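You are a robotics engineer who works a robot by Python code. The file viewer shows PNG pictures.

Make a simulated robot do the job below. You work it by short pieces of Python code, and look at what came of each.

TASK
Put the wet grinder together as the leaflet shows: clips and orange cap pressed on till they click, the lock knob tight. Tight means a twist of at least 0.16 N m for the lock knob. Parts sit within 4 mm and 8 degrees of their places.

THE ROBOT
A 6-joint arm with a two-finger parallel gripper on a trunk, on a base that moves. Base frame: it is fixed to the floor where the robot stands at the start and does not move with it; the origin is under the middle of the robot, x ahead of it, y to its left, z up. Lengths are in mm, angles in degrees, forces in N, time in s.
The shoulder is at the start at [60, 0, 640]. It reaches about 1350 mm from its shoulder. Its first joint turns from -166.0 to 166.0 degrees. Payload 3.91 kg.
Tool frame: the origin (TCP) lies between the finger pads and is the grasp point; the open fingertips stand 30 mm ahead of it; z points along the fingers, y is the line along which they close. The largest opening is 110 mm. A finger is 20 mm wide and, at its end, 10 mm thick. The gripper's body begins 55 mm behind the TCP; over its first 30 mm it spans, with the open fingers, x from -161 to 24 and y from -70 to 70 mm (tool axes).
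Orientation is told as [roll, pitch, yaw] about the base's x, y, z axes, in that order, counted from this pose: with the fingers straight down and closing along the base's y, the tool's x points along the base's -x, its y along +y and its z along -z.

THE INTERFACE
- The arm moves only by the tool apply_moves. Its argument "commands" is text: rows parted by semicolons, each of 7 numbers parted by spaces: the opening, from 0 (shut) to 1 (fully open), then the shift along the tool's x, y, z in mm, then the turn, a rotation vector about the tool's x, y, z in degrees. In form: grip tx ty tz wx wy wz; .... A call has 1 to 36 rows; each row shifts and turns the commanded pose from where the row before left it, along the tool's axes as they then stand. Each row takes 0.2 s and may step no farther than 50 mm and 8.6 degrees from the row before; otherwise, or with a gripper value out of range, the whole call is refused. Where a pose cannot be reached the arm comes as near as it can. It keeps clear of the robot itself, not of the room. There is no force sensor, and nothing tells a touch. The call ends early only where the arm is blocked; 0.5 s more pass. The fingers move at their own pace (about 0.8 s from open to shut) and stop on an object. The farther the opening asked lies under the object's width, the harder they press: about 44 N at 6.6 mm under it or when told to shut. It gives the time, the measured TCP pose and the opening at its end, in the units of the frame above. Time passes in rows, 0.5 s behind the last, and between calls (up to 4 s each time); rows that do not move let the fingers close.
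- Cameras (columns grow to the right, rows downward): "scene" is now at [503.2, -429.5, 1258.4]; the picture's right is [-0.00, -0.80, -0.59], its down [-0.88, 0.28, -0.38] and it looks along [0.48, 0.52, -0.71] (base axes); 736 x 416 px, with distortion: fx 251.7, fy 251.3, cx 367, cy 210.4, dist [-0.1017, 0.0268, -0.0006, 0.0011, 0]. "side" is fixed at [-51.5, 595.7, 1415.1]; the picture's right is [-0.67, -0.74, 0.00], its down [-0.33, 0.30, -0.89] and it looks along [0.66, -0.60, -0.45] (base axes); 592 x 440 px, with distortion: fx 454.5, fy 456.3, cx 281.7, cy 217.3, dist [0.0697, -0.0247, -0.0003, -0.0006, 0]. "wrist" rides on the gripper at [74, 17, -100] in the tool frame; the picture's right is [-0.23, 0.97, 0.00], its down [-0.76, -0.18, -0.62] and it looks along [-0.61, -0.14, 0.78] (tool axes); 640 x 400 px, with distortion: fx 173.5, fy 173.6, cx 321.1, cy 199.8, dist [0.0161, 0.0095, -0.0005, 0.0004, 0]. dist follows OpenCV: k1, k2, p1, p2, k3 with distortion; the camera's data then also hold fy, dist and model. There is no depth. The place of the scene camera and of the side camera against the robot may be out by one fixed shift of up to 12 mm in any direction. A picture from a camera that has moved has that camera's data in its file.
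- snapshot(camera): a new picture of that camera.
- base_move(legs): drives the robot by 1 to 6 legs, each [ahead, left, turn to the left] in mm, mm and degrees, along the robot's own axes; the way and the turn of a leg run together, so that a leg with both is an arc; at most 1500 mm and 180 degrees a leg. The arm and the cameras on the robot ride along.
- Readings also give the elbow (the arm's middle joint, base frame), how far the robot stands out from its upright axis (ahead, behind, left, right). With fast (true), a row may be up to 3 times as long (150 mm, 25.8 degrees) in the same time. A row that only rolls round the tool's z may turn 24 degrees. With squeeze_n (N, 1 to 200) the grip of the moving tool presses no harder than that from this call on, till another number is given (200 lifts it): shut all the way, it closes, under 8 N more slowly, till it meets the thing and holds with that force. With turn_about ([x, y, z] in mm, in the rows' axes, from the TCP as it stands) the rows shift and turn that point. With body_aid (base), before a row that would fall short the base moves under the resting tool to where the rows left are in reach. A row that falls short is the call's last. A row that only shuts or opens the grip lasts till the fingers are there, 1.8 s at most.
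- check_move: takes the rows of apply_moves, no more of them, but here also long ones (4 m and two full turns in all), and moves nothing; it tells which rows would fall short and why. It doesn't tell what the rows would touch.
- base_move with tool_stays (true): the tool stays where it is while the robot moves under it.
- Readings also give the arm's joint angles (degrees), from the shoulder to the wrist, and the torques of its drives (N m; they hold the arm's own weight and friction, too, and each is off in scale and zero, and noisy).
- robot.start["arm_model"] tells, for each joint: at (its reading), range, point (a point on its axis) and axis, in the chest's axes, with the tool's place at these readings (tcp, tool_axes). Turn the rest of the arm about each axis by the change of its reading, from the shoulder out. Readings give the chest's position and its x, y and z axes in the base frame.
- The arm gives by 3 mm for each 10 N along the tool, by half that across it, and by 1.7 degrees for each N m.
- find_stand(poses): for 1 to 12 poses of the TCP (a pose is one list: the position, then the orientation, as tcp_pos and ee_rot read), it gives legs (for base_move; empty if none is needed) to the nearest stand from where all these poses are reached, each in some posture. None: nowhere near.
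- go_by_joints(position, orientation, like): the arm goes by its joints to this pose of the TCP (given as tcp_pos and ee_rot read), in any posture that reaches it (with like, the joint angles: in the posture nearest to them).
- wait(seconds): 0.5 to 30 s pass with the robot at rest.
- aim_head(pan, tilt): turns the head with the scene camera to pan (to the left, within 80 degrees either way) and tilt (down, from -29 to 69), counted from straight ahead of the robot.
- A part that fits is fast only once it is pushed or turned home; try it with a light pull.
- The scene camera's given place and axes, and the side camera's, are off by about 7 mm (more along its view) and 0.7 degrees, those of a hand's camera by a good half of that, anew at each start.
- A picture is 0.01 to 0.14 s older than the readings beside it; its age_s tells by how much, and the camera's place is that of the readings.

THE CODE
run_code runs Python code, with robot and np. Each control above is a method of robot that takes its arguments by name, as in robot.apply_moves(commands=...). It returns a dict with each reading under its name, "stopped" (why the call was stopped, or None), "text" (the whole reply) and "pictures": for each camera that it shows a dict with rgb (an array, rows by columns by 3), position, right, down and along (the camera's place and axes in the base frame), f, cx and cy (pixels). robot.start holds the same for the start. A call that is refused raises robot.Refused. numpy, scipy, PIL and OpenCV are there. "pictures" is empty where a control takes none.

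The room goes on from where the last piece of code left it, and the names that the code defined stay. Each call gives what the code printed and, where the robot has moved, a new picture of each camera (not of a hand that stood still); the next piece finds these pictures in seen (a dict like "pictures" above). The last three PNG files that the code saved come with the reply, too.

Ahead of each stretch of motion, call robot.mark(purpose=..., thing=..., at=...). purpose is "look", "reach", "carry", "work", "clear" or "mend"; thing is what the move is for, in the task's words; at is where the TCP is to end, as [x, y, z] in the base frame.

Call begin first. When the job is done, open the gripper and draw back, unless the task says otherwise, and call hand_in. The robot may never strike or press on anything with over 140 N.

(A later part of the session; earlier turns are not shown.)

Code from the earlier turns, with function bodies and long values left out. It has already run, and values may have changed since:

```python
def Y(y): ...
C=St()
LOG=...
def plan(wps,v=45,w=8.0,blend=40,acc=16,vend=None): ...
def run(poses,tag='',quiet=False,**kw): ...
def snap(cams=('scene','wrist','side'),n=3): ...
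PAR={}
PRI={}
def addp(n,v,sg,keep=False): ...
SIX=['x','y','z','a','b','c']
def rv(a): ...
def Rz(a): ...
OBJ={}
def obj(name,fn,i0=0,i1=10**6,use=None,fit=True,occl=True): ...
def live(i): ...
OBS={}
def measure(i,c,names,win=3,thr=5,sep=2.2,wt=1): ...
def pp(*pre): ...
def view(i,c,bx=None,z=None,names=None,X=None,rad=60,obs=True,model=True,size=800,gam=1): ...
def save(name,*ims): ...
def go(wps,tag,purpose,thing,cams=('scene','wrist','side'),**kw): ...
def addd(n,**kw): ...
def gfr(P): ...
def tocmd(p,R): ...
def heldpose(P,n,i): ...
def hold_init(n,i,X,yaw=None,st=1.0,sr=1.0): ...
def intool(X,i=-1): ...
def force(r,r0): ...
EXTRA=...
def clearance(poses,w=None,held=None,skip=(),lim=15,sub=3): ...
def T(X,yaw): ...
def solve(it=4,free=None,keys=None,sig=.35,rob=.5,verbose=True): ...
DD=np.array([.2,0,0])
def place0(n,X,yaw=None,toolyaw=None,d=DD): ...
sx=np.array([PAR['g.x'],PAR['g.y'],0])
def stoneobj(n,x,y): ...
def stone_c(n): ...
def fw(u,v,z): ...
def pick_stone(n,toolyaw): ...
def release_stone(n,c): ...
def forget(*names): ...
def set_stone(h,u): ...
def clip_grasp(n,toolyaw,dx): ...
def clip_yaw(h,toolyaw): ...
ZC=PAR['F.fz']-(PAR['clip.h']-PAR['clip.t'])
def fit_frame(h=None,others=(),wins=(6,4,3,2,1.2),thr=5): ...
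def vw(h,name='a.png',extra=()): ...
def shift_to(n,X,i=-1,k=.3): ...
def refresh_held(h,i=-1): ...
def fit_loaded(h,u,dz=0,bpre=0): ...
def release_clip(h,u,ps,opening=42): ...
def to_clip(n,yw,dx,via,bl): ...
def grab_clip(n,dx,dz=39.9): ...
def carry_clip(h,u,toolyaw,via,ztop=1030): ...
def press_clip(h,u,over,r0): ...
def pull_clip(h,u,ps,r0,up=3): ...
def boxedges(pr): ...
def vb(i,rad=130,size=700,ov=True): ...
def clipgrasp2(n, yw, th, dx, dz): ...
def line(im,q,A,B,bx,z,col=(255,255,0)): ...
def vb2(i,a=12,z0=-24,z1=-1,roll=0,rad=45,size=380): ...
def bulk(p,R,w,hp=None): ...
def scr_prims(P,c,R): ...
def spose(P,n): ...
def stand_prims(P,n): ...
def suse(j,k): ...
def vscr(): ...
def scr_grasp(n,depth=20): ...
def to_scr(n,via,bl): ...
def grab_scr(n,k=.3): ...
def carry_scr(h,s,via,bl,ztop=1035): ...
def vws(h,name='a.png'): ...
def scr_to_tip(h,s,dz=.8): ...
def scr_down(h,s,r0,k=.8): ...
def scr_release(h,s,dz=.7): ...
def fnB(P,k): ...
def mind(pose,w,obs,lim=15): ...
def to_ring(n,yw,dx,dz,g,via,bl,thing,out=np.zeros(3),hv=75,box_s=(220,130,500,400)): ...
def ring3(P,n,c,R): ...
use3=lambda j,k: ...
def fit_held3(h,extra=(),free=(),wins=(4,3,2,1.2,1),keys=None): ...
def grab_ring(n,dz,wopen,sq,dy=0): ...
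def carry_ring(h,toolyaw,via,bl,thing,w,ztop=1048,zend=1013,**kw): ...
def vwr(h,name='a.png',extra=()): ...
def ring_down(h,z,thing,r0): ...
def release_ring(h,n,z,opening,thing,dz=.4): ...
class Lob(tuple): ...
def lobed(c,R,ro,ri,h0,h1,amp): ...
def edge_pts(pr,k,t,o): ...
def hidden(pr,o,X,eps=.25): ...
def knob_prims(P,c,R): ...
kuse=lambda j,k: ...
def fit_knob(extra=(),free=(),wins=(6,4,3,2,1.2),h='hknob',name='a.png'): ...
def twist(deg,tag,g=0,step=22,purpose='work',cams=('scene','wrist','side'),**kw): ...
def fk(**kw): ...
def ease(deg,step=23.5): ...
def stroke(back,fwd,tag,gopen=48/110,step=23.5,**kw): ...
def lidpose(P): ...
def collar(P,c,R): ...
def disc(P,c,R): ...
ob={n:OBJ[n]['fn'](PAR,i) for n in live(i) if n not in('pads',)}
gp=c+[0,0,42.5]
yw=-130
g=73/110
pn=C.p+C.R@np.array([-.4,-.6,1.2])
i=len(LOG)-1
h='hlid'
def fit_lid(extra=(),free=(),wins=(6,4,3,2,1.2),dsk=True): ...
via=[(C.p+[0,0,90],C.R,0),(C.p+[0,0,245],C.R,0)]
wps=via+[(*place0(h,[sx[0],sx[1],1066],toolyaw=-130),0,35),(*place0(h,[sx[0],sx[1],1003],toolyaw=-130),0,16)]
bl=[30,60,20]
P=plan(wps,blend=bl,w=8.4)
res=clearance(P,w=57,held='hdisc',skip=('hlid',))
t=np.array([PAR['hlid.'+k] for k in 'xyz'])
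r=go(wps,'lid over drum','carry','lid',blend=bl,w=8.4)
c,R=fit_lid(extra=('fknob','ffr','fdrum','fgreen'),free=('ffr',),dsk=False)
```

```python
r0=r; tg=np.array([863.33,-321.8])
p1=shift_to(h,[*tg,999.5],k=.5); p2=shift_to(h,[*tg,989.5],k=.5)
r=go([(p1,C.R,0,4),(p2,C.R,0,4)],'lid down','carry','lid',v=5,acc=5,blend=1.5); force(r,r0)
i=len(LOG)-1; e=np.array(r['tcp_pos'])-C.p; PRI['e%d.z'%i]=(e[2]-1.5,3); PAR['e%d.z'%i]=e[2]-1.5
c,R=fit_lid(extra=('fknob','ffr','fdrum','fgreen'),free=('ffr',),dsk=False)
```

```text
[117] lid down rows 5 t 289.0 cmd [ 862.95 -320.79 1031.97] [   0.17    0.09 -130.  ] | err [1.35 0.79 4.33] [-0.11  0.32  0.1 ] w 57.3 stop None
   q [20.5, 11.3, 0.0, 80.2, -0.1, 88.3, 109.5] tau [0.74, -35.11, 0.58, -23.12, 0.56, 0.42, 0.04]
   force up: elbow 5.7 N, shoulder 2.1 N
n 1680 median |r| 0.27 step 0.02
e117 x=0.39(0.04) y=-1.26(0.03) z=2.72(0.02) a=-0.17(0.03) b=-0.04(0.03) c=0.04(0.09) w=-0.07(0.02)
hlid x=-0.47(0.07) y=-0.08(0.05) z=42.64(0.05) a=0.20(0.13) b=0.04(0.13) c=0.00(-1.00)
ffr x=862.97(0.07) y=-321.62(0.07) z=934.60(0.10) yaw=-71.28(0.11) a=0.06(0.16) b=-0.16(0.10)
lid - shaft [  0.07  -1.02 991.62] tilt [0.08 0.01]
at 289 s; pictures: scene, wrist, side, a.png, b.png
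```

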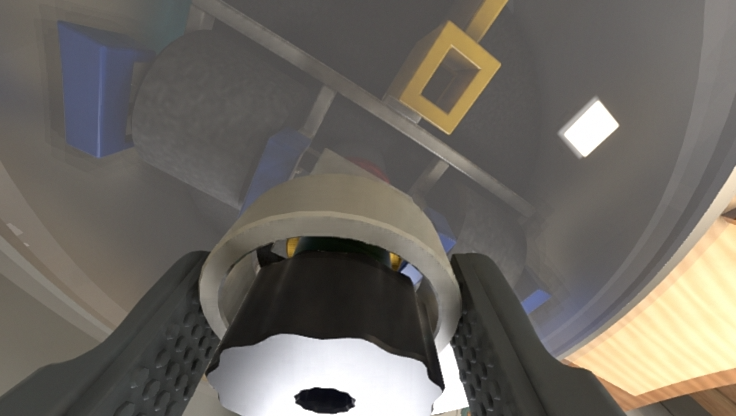

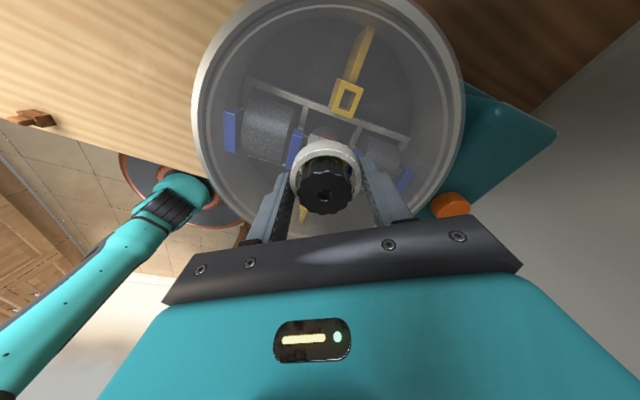

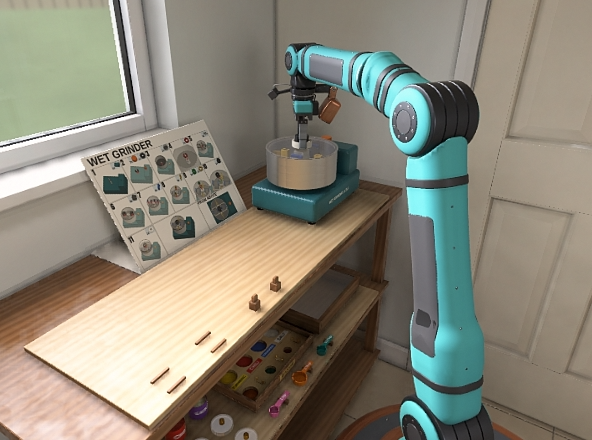

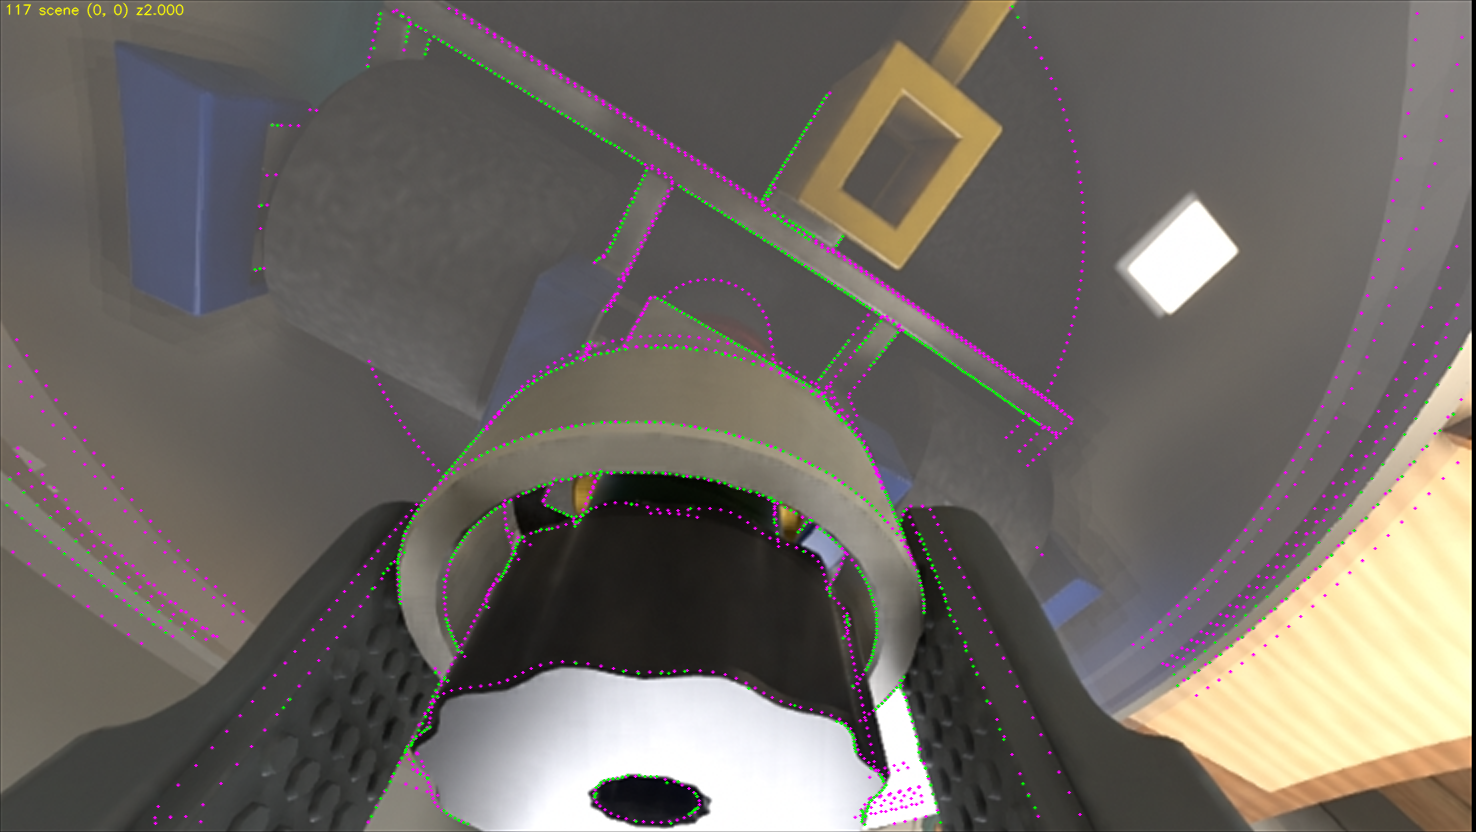

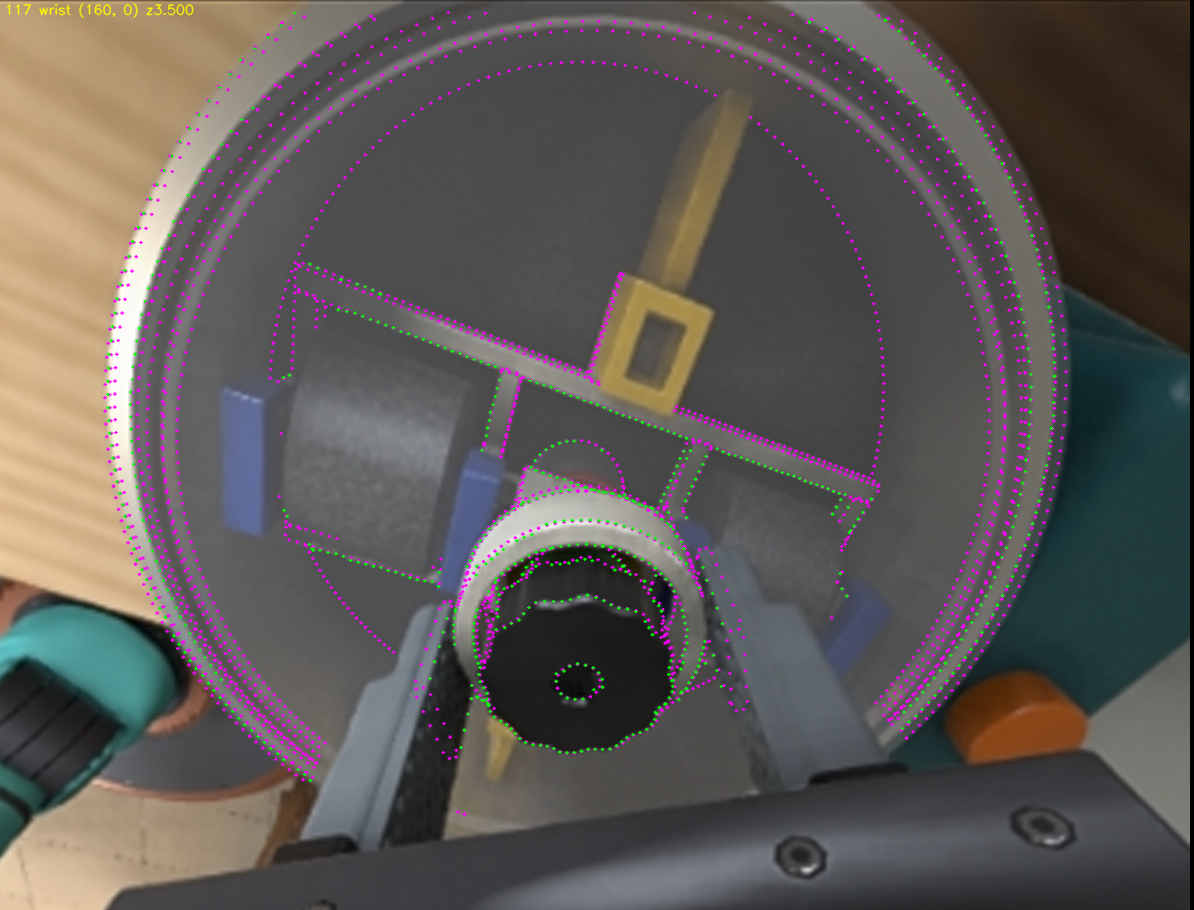

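```python
save('a.png',view(2,'scene',z=2.2,model=False)); save('b.png',view(102,'wrist',(0,130,260,350),z=5,model=False))
print(EXTRA['leaflet'])
```

```text
[('box', array([ 993.,  260., 1065.]), array([[ 0.26, -0.51,  0.82],
       [-0.96, -0.14,  0.23],
       [-0.  , -0.85, -0.53]]), (array([ 0.,  0., -3.]), array([420., 305.,   3.])))]
at 289 s; pictures: a.png, b.png
```

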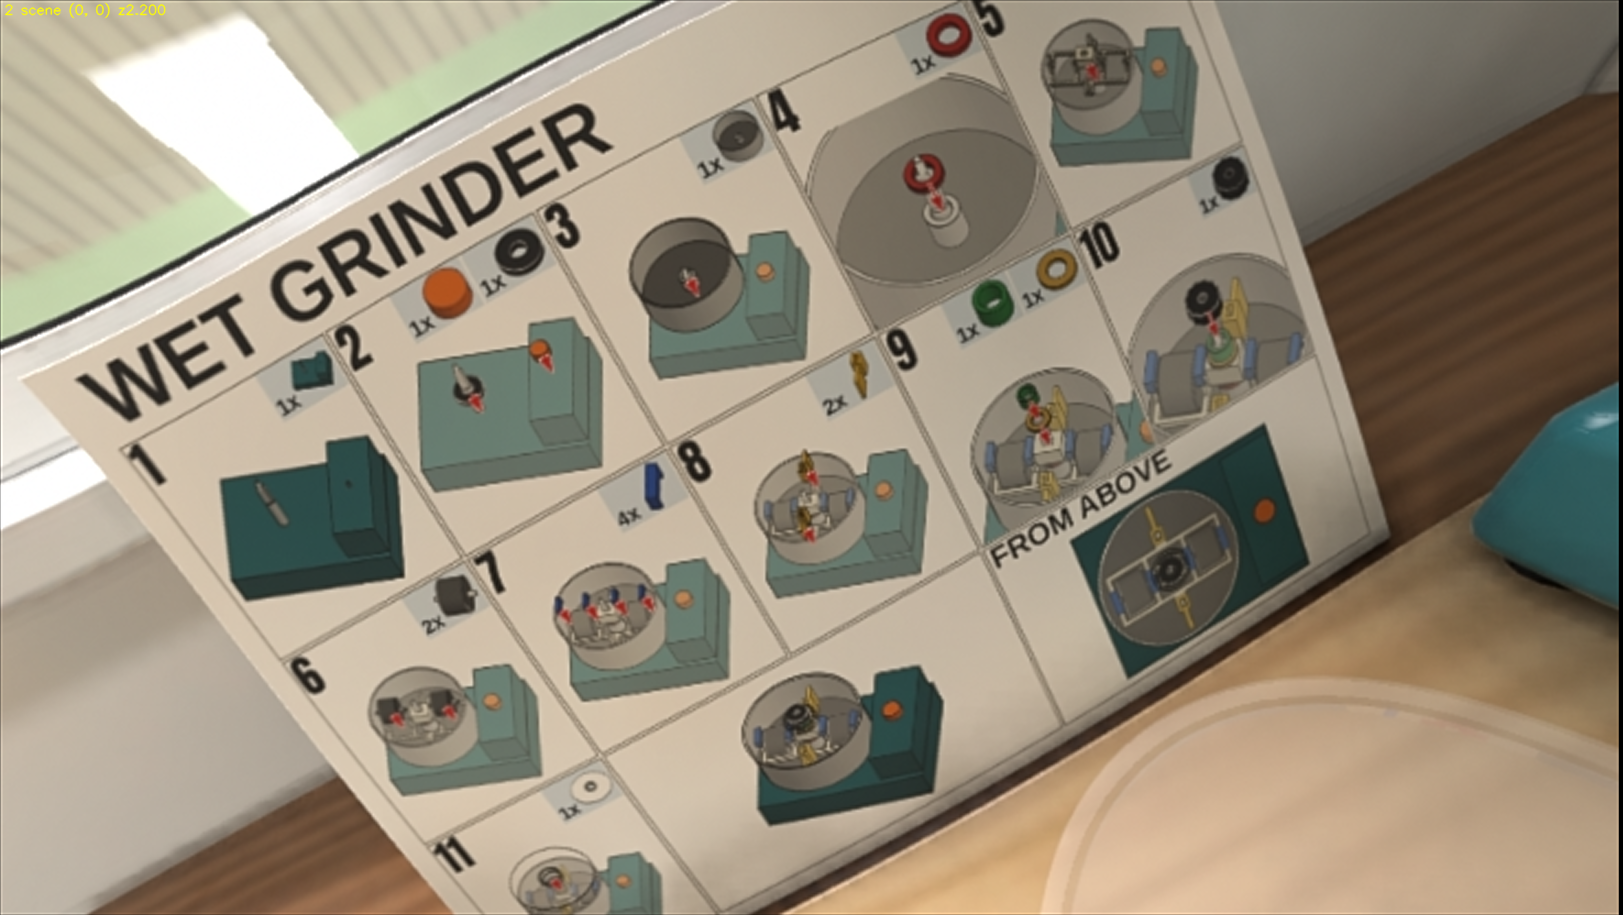

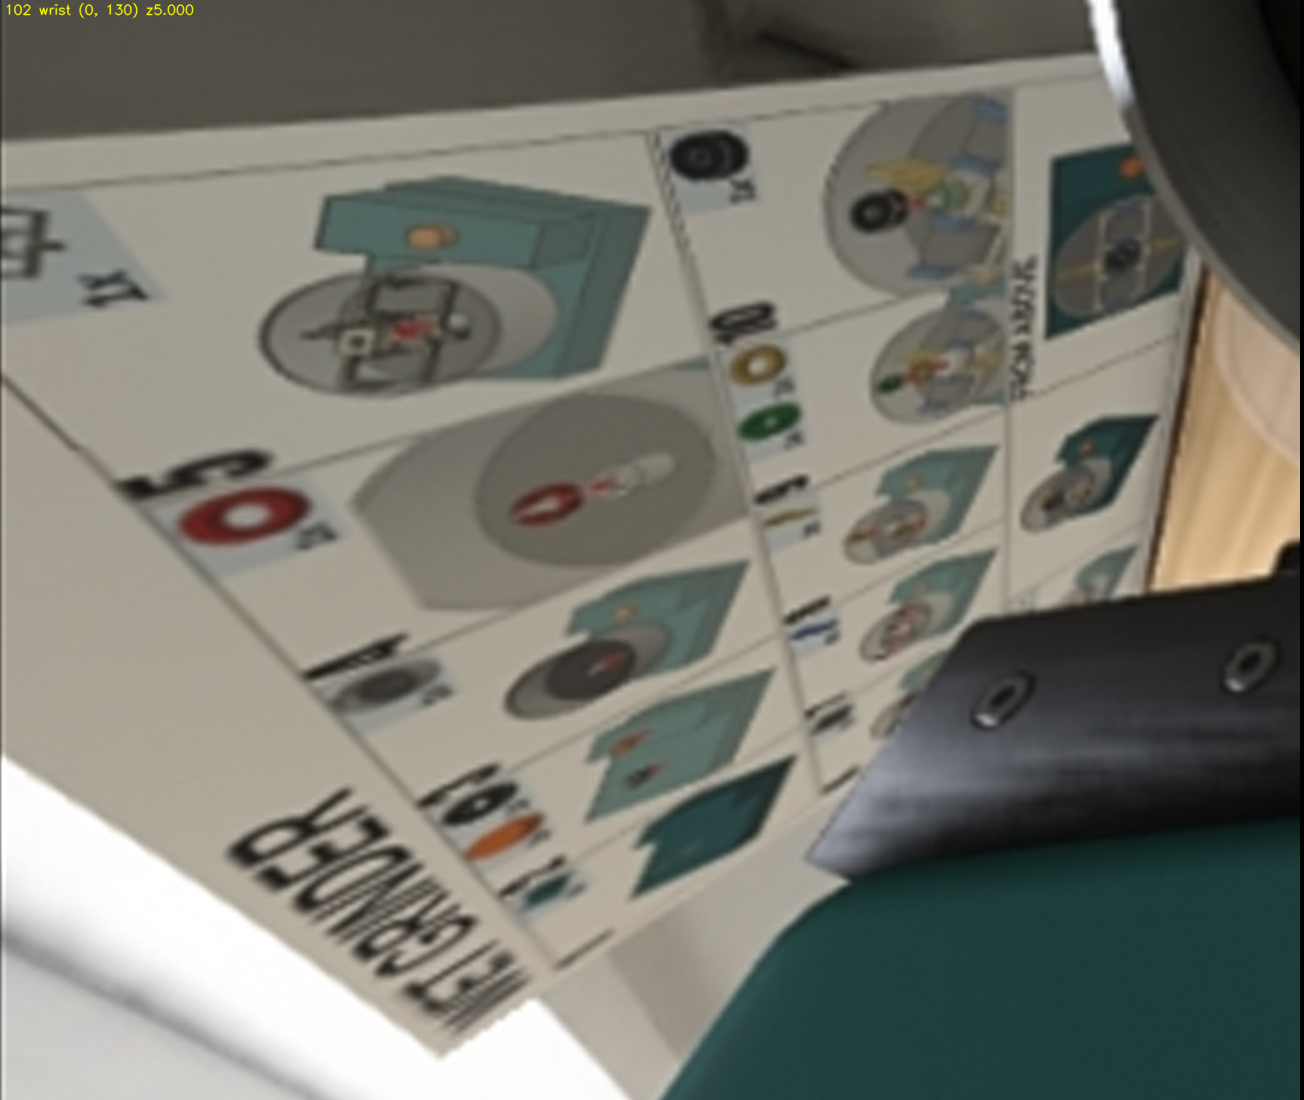

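```python
pe=C.p+[-85,25,140]
robot.mark(purpose='clear',thing='lid',at=[round(float(x),1) for x in pe])
P0=[(C.p+[0,0,1.2],C.R,0),(C.p+[0,0,1.2],C.R,76/110)]
keep=(C.p.copy(),C.g); C.p=P0[-1][0]; C.g=P0[-1][2]
P=plan([(keep[0]+[0,0,75],C.R,.85),(pe,C.R,1)],blend=30); res=clearance(P,skip=('hlid','hdisc')); C.p,C.g=keep
assert all(v[0]>2 for k,v in res.items())
r=run(P0+P,'drawn back'); snap(); i=len(LOG)-1
OBJ['hlid']['i1']=OBJ['hdisc']['i1']=i-1
addd('flid',x=(c[0],1.5),y=(c[1],1.5),z=(c[2],1.5),a=(0,1),b=(0,1))
fl=lambda P:(np.array([P['flid.'+k] for k in 'xyz']),rv([P['flid.a'],P['flid.b'],0]))
obj('flid',lambda P,k:collar(P,*fl(P)),i0=i,use=OBJ['lid']['use']); obj('fdisc',lambda P,k:disc(P,*fl(P)),i0=i,use=OBJ['disc']['use'],occl=False)
N=['flid','fdisc','fknob','ffr','fdrum','fcap','pads']; forget('ffr')
for win in(4,3,2,1.2):
    for cc in('scene','wrist'): measure(i,cc,N,win,sep=1.2,thr=4)
    solve(3,free=lambda x:x.split('.')[0] in('e%d'%i,'flid','ffr'),keys=[k for k in OBS if k[0]==i],rob=max(.5,win/3),verbose=win<1.5)
pp('e%d'%i,'flid','ffr')
A=['fcA','fcB','fcC','fcD','fsA','fsB','fs1','fs2','fcap','fknob','flid']
save('a.png',view(i,'scene',X=[sx[0],sx[1],990],rad=150,size=1000,names=A)); save('b.png',view(i,'wrist',X=[sx[0],sx[1],990],rad=150,size=900,names=A))
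save('c.png',view(i,'side',X=[sx[0],sx[1],950],rad=200,size=750,model=False),view(0,'side',(20,110,420,440),z=2.2,model=False))
```

```text
clearance (7 rows): all > 15
[118] drawn back rows 9 t 291.9 cmd [ 777.95 -295.79 1171.97] [   0.17    0.09 -130.  ] | err [2.75 0.19 2.83] [-0.11  0.32  0.1 ] w 109.0 stop None
   q [21.1, 4.7, 0.0, 73.7, -0.2, 101.5, 108.9] tau [0.89, -30.29, 0.78, -23.88, 0.3, 0.15, 0.2]
n 2194 median |r| 0.22 step 0.03
e118 x=0.83(0.18) y=-0.95(0.16) z=1.23(0.15) a=-0.26(0.04) b=0.01(0.05) c=0.07(0.04) w=0.15(0.02)
flid x=863.75(0.13) y=-322.37(0.09) z=991.67(0.21) a=-0.15(0.13) b=0.01(0.13)
ffr x=863.37(0.13) y=-321.57(0.12) z=934.71(0.28) yaw=-71.30(0.08) a=0.28(0.18) b=-0.17(0.19)
at 292 s; pictures: scene, wrist, side, a.png, b.png, c.png
```

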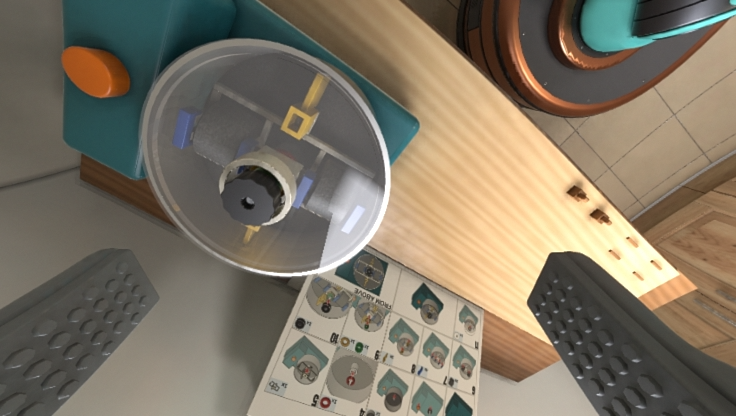

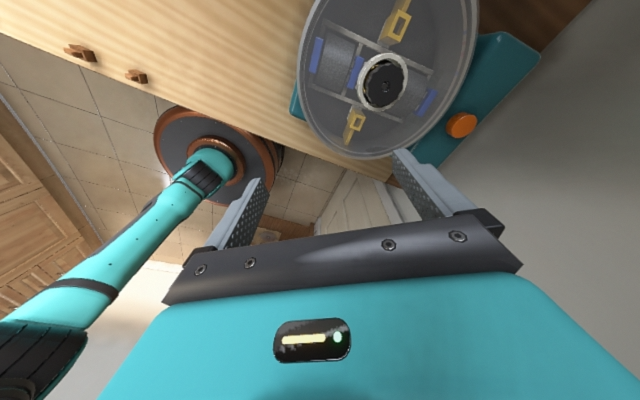

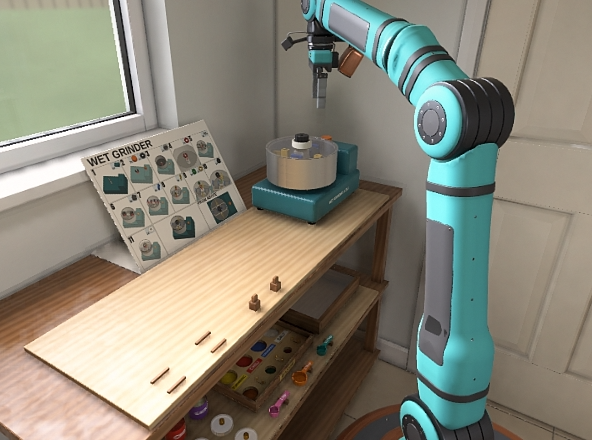

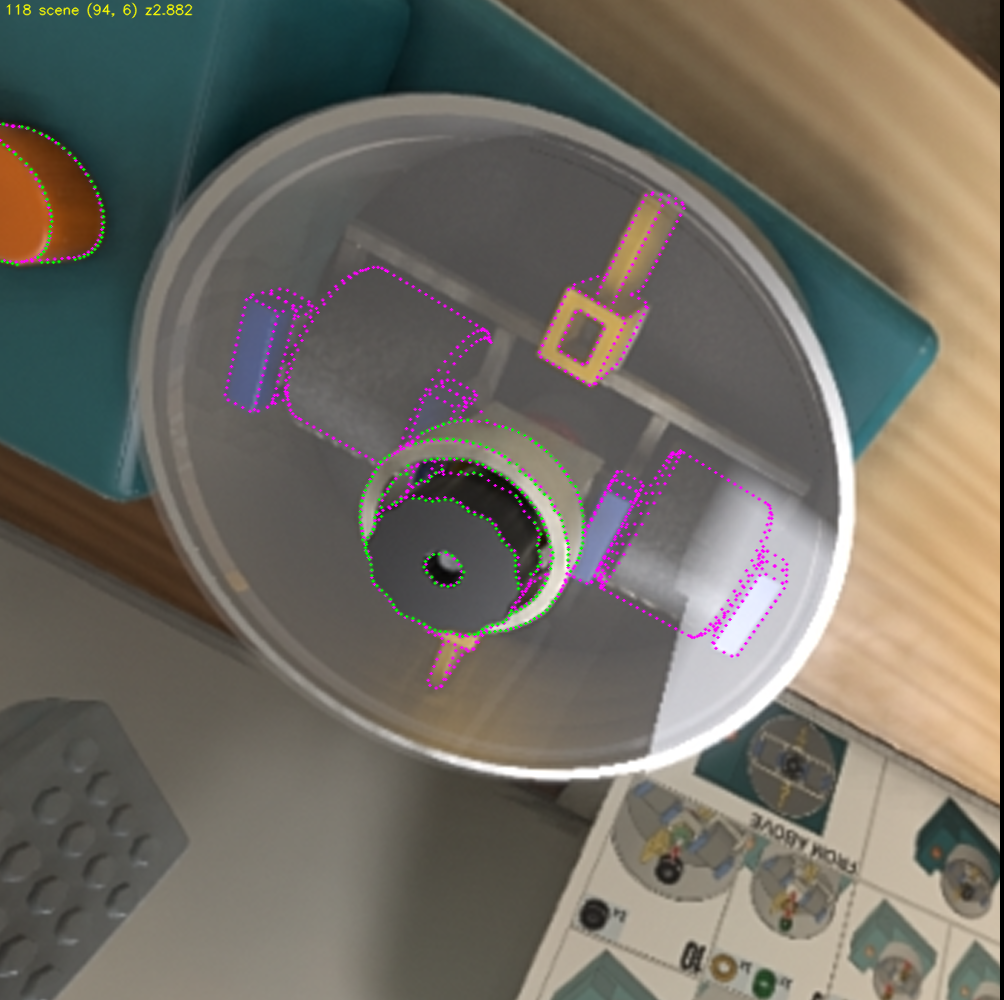

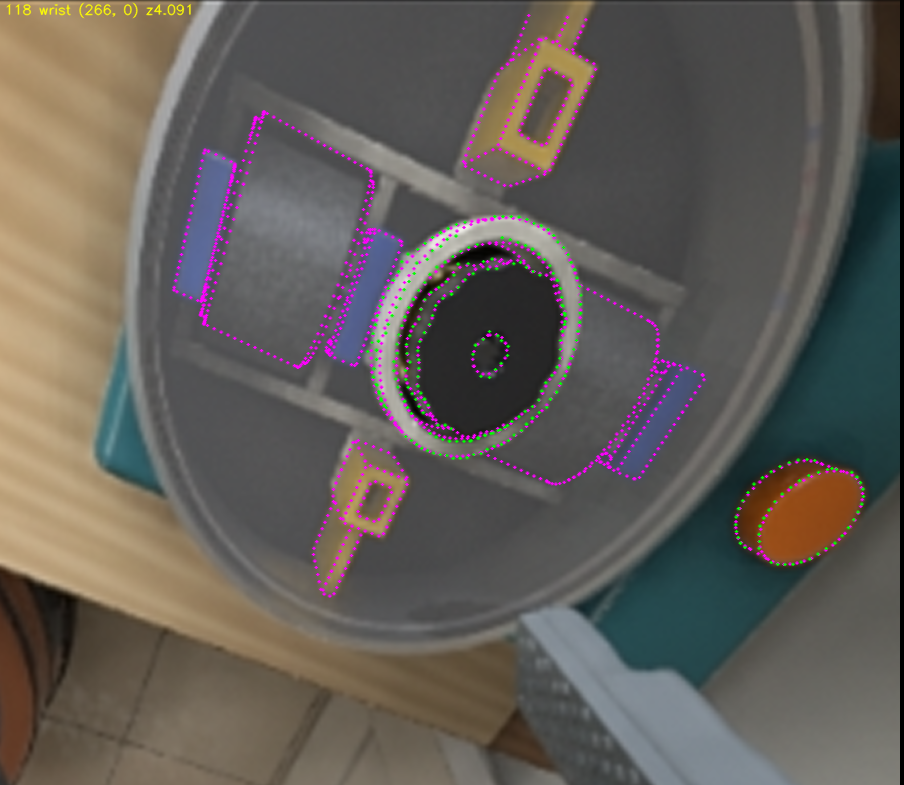

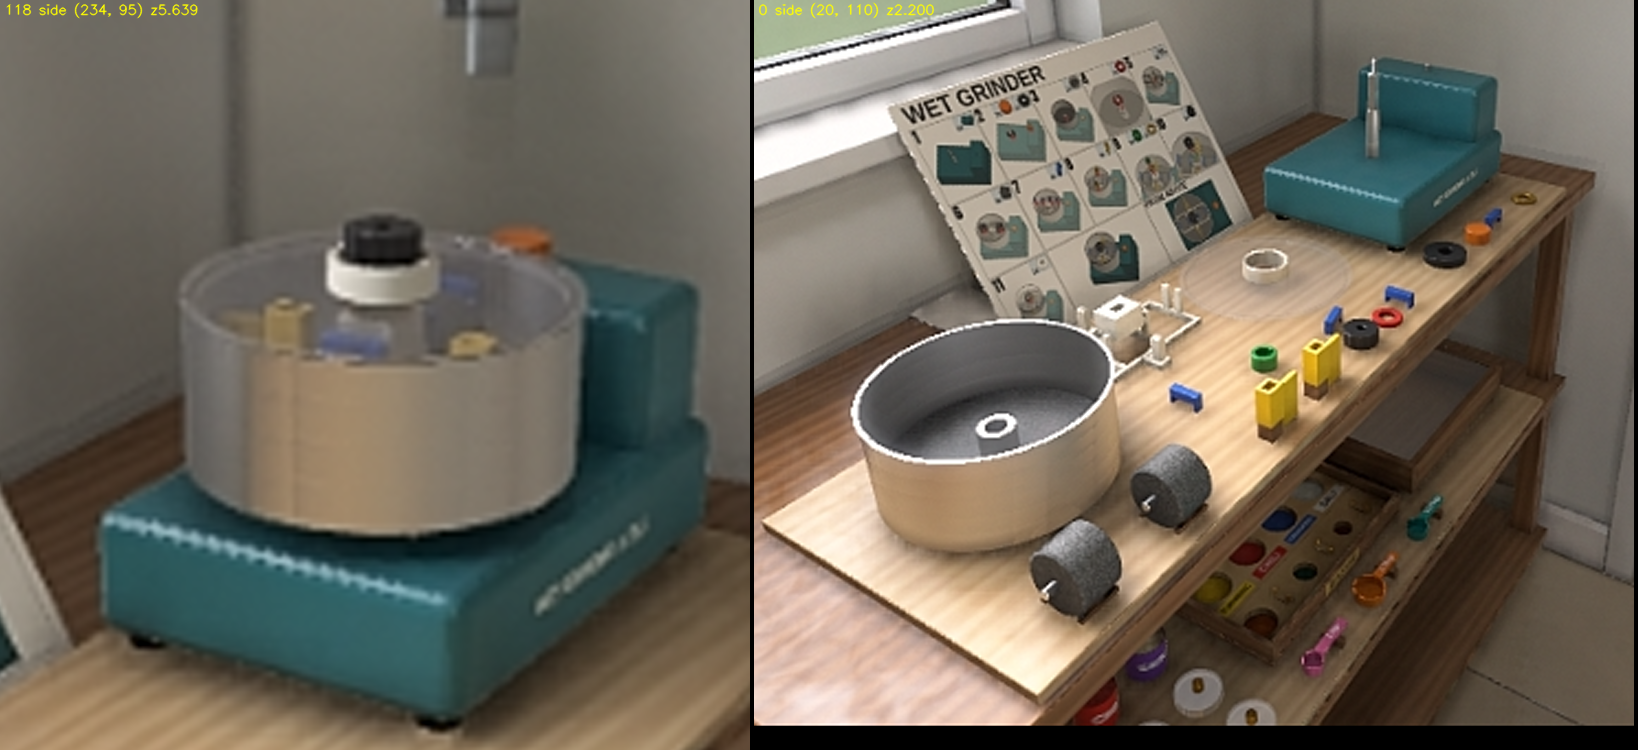

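```python
pp('g','s','ring','fring','fdrum','red','fred','fs1','fs2')
c0_,R0_=gfr(PAR); print('grinder yaw',np.degrees(np.arctan2(R0_[1,0],R0_[0,0])),'frame yaw',PAR['ffr.yaw'])
for nm,uvz in dict(clipA=(86,0,ZC),clipB=(-86,0,ZC),scrA=(0,54,7.5),scrB=(0,-54,7.5),st1=(58,0,15)).items():
    print(nm,(R0_.T@(fw(*uvz)-[sx[0],sx[1],0]))[:2]-uvz[:2])
force(LOG[21]['r'],LOG[14]['r']); force(LOG[33]['r'],LOG[14]['r']); force(LOG[40]['r'],LOG[42]['r'])
print([(p[0],np.round(p[3],1)) for p in OBJ['fring']['fn'](PAR,118)])
```

```text
g x=863.31(0.15) y=-321.80(0.16) yaw=-74.76(0.08) ztop=891.40(0.64) u0=-108.00(-1.00) u1=200.00(-1.00) hw=110.00(-1.00) zb=822.00(-1.00) h0=122.00(-1.00) h1=196.00(-1.00) hh=100.00(-1.00) zh=970.91(1.05)
s r=8.92(0.02) z1=960.86(0.25) a=6.98(0.02) b=4.59(0.01) z2=1007.64(0.26) rt=3.94(0.02) z3=1028.38(0.25) rtt=3.02(0.02)
ring x=689.20(0.20) y=-283.91(0.19) ro=27.76(0.03) ri=9.95(0.05) h=11.08(0.05) do=0.04(0.03) di=-0.31(0.05)
fring x=863.52(0.17) y=-321.21(0.17) z=891.26(0.29)
fdrum x=863.31(0.16) y=-322.04(0.17) z=902.30(0.31) a=-0.03(0.04) b=-0.01(0.03)
red x=632.07(0.19) y=-120.76(0.17) ro=17.77(0.03) ri=9.84(0.05) h=6.01(0.05) do=0.10(0.04) di=-0.25(0.05)
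fred x=863.63(0.16) y=-322.01(0.17) z=951.63(0.26)
fs1 x=879.88(0.16) y=-375.81(0.10) z=949.46(0.46) yaw=-73.40(0.26) b=0.00(0.19)
fs2 x=847.41(0.09) y=-264.79(0.05) z=949.91(0.09) yaw=-73.47(0.11) b=0.04(0.09)
grinder yaw -74.75858970815919 frame yaw -71.30023012655991
clipA [-0.23  5.04]
clipB [ 0.08 -5.34]
scrA [-3.27 -0.13]
scrB [3.24 0.06]
st1 [-0.14  3.42]
   force up: elbow -18.3 N, shoulder -17.8 N
   force up: elbow -0.4 N, shoulder -1.2 N
   force up: elbow -0.6 N, shoulder -2.3 N
[('cyl', array([27.8,  9.9,  0. , 11.1]))]
at 292 s; pictures: none, as the robot has not moved
```

```python
cl=fl(PAR)[0]; gp=cl+[0,0,PAR['D.hd']+30+2]; g=70/110
wps=[(*T(gp+[0,0,70],-130),g),(*tocmd(gp-[.7,-.3,0],Y(-130)),g,18)]
res=clearance(plan(wps,blend=30)); assert all(v[0]>1.5 for k,v in res.items())
r=go(wps,'at lid again','mend','roller frame',blend=30); r0=r; i=len(LOG)-1
def fit_end(wins=(5,4,3,2,1.2),name='a.png'):
    i=len(LOG)-1; N=['flid','fknob','ffr','fdrum','pads']; forget('ffr','flid')
    for win in wins:
        for cc in('scene','wrist'): measure(i,cc,N,win,sep=1.5,thr=3.5)
        solve(3,free=lambda x:x.split('.')[0] in('e%d'%i,'flid','ffr'),keys=[k for k in OBS if k[0]==i],rob=max(.5,win/3),verbose=win<1.5)
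    pp('e%d'%i,'flid','ffr'); print('frame - base yaw %.2f'%(PAR['ffr.yaw']-PAR['g.yaw']),'lid in tool',intool(fl(PAR)[0]))
    save(name,view(i,'scene',z=2,names=N+['fsB','fcA'])); save('b.png',view(i,'wrist',(160,0,500,260),z=3.5,names=N+['fsA','fcB']))
fit_end()
```

```text
clearance (9 rows): finger-fdisc 1.9@8; finger-flid 5.5@8; finger-fknob 14.7@6
[119] at lid again rows 9 t 294.2 cmd [ 862.6  -321.97 1033.36] [   0.17    0.09 -130.  ] | err [1.3  1.07 0.94] [-0.01 -0.02 -0.3 ] w 70.1 stop None
   q [20.6, 11.1, 0.0, 80.5, 0.0, 87.9, 109.7] tau [1.65, -37.71, 0.66, -25.59, 0.26, 0.17, 0.14]
n 1795 median |r| 0.27 step 0.01
e119 x=0.26(0.04) y=-0.42(0.04) z=0.34(0.02) a=-0.16(0.03) b=-0.40(0.03) c=-0.18(0.09) w=-0.01(0.02)
flid x=863.12(0.06) y=-322.45(0.07) z=991.66(0.05) a=-0.13(0.13) b=-0.05(0.11)
ffr x=862.78(0.07) y=-321.63(0.07) z=934.51(0.10) yaw=-71.18(0.11) a=-0.13(0.14) b=-0.21(0.11)
frame - base yaw 3.58 lid in tool [-0.19 -0.47 41.61]
at 294 s; pictures: scene, wrist, side, a.png, b.png
```

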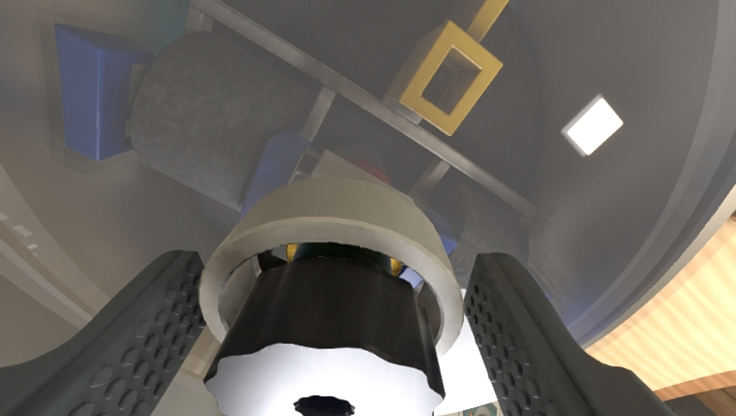

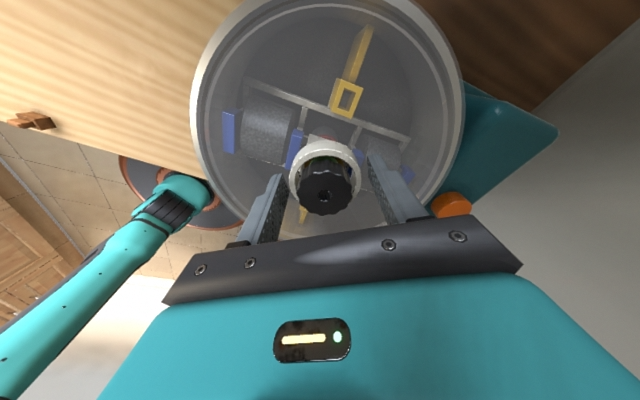

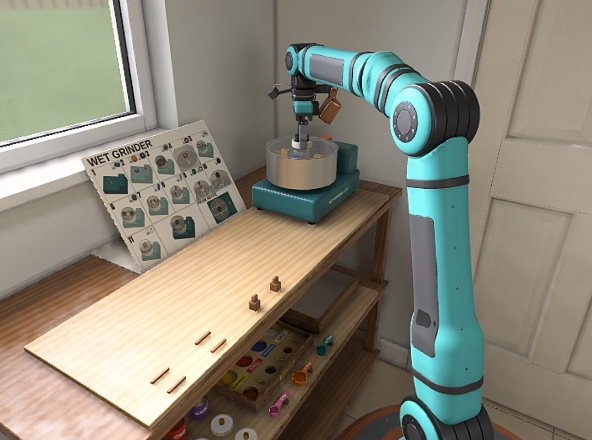

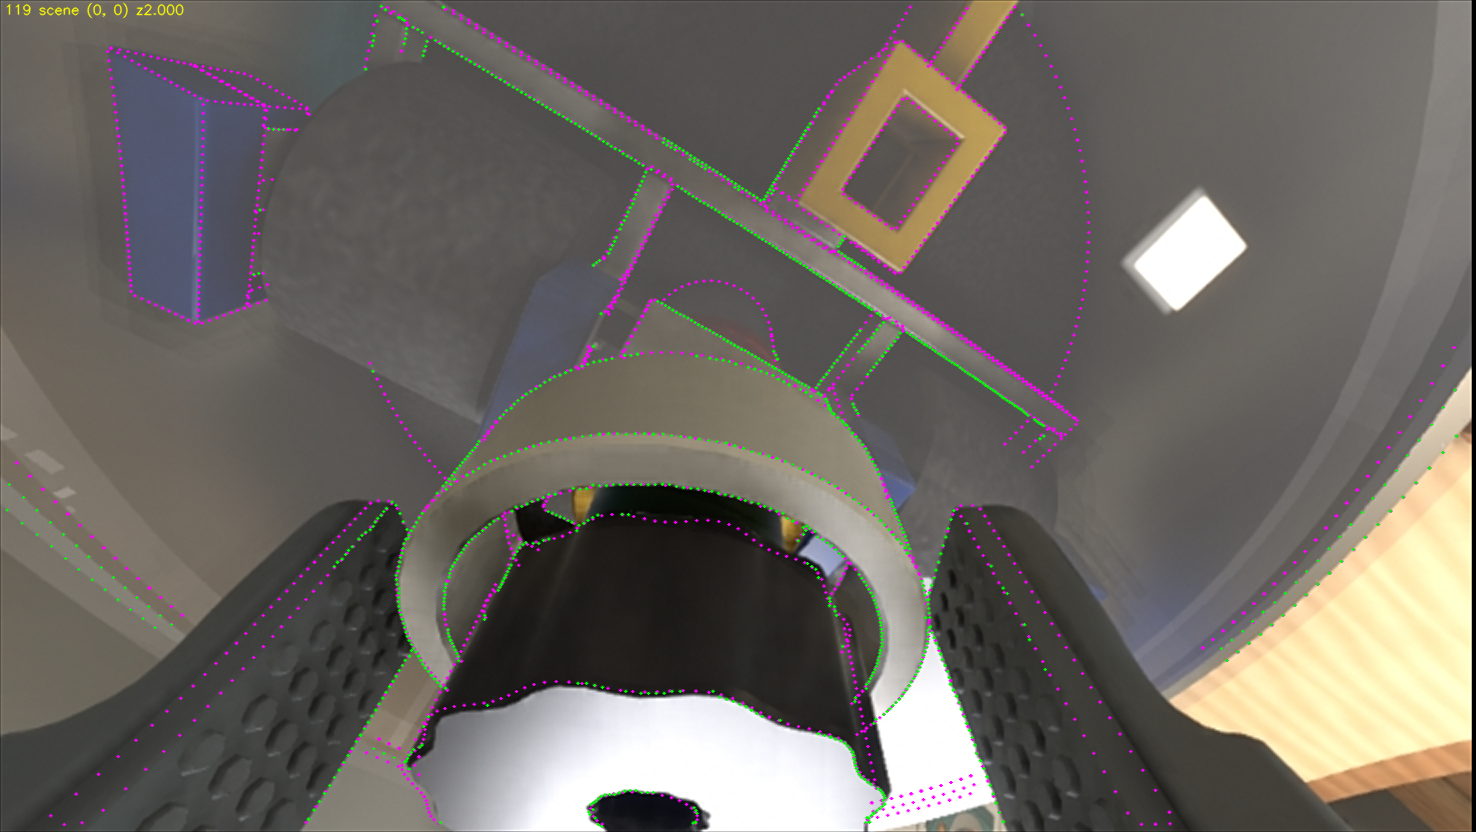

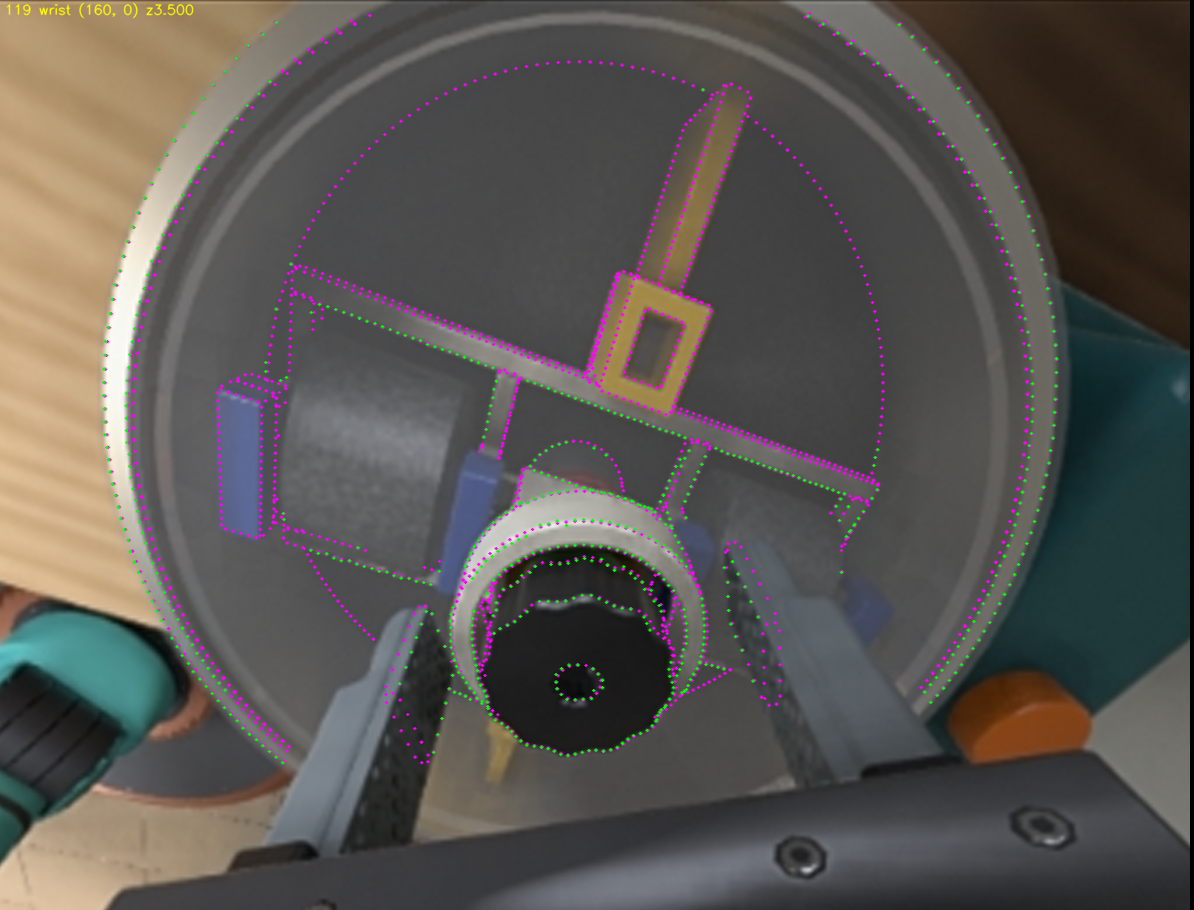

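```python
robot.mark(purpose='mend',thing='roller frame',at=[round(float(x),1) for x in C.p-[0,0,8.3]])
p0=C.p.copy(); R0=C.R.copy(); pn=p0-[0,0,8.3]
P=[(p0-[0,0,3.5],R0,66/110),(pn,R0,62/110),(pn,R0,62/110),(pn,R0,0),(pn,R0@Rz(1.5),0),(pn,R0@Rz(3.5),0),(pn,R0@Rz(5),0)]
r=run(P,'drum turned'); snap(); force(r,r0); i=len(LOG)-1
e=np.array(r['tcp_pos'])-C.p; PRI['e%d.z'%i]=(e[2]-1.5,3); PAR['e%d.z'%i]=e[2]-1.5; PRI['e%d.c'%i]=(.5,1)
y0=PAR['ffr.yaw']; best=None
for dy in(0,-1.5,-3,-4.5):
    PAR['ffr.yaw']=y0+dy; sc=0
    for cc in('scene','wrist'):
        measure(i,cc,['ffr'],1.5,sep=1.5,thr=4); sc+=sum(len(x['t']) for x in OBS.get((i,cc,'ffr'),[]))
    print(dy,sc,end='; ')
    if best is None or sc>best[0]: best=(sc,dy)
PAR['ffr.yaw']=y0+best[1]; fit_end(wins=(8,6,4,3,2,1.2))
```

```text
[120] drum turned rows 7 t 296.2 cmd [ 862.6  -321.97 1025.06] [ 0.02 -0.   -5.  ] | err [0.5  2.27 7.14] [   0.2    -0.17 -129.8 ] w 57.1 stop None
   q [20.6, 11.2, 0.0, 80.8, 0.0, 87.7, 114.1] tau [1.74, -26.77, 1.27, -18.24, 0.28, 0.29, 0.36]
   force up: elbow 13.4 N, shoulder 15.4 N
0 350; -1.5 322; -3 375; -4.5 636; n 946 median |r| 0.34 step 0.03
e120 x=-0.30(0.03) y=-1.57(0.05) z=4.87(0.02) a=-0.15(0.05) b=-0.52(0.03) c=49.26(0.12) w=-1.42(0.03)
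flid x=864.60(0.10) y=-319.30(0.10) z=985.47(0.09) a=3.13(0.17) b=-1.20(0.29)
ffr x=863.76(0.05) y=-319.93(0.13) z=933.40(0.13) yaw=-26.66(0.14) a=0.07(0.24) b=-0.34(0.15)
frame - base yaw 48.10 lid in tool [ 4.15  1.8  44.04]
at 296 s; pictures: scene, wrist, side, a.png, b.png
```

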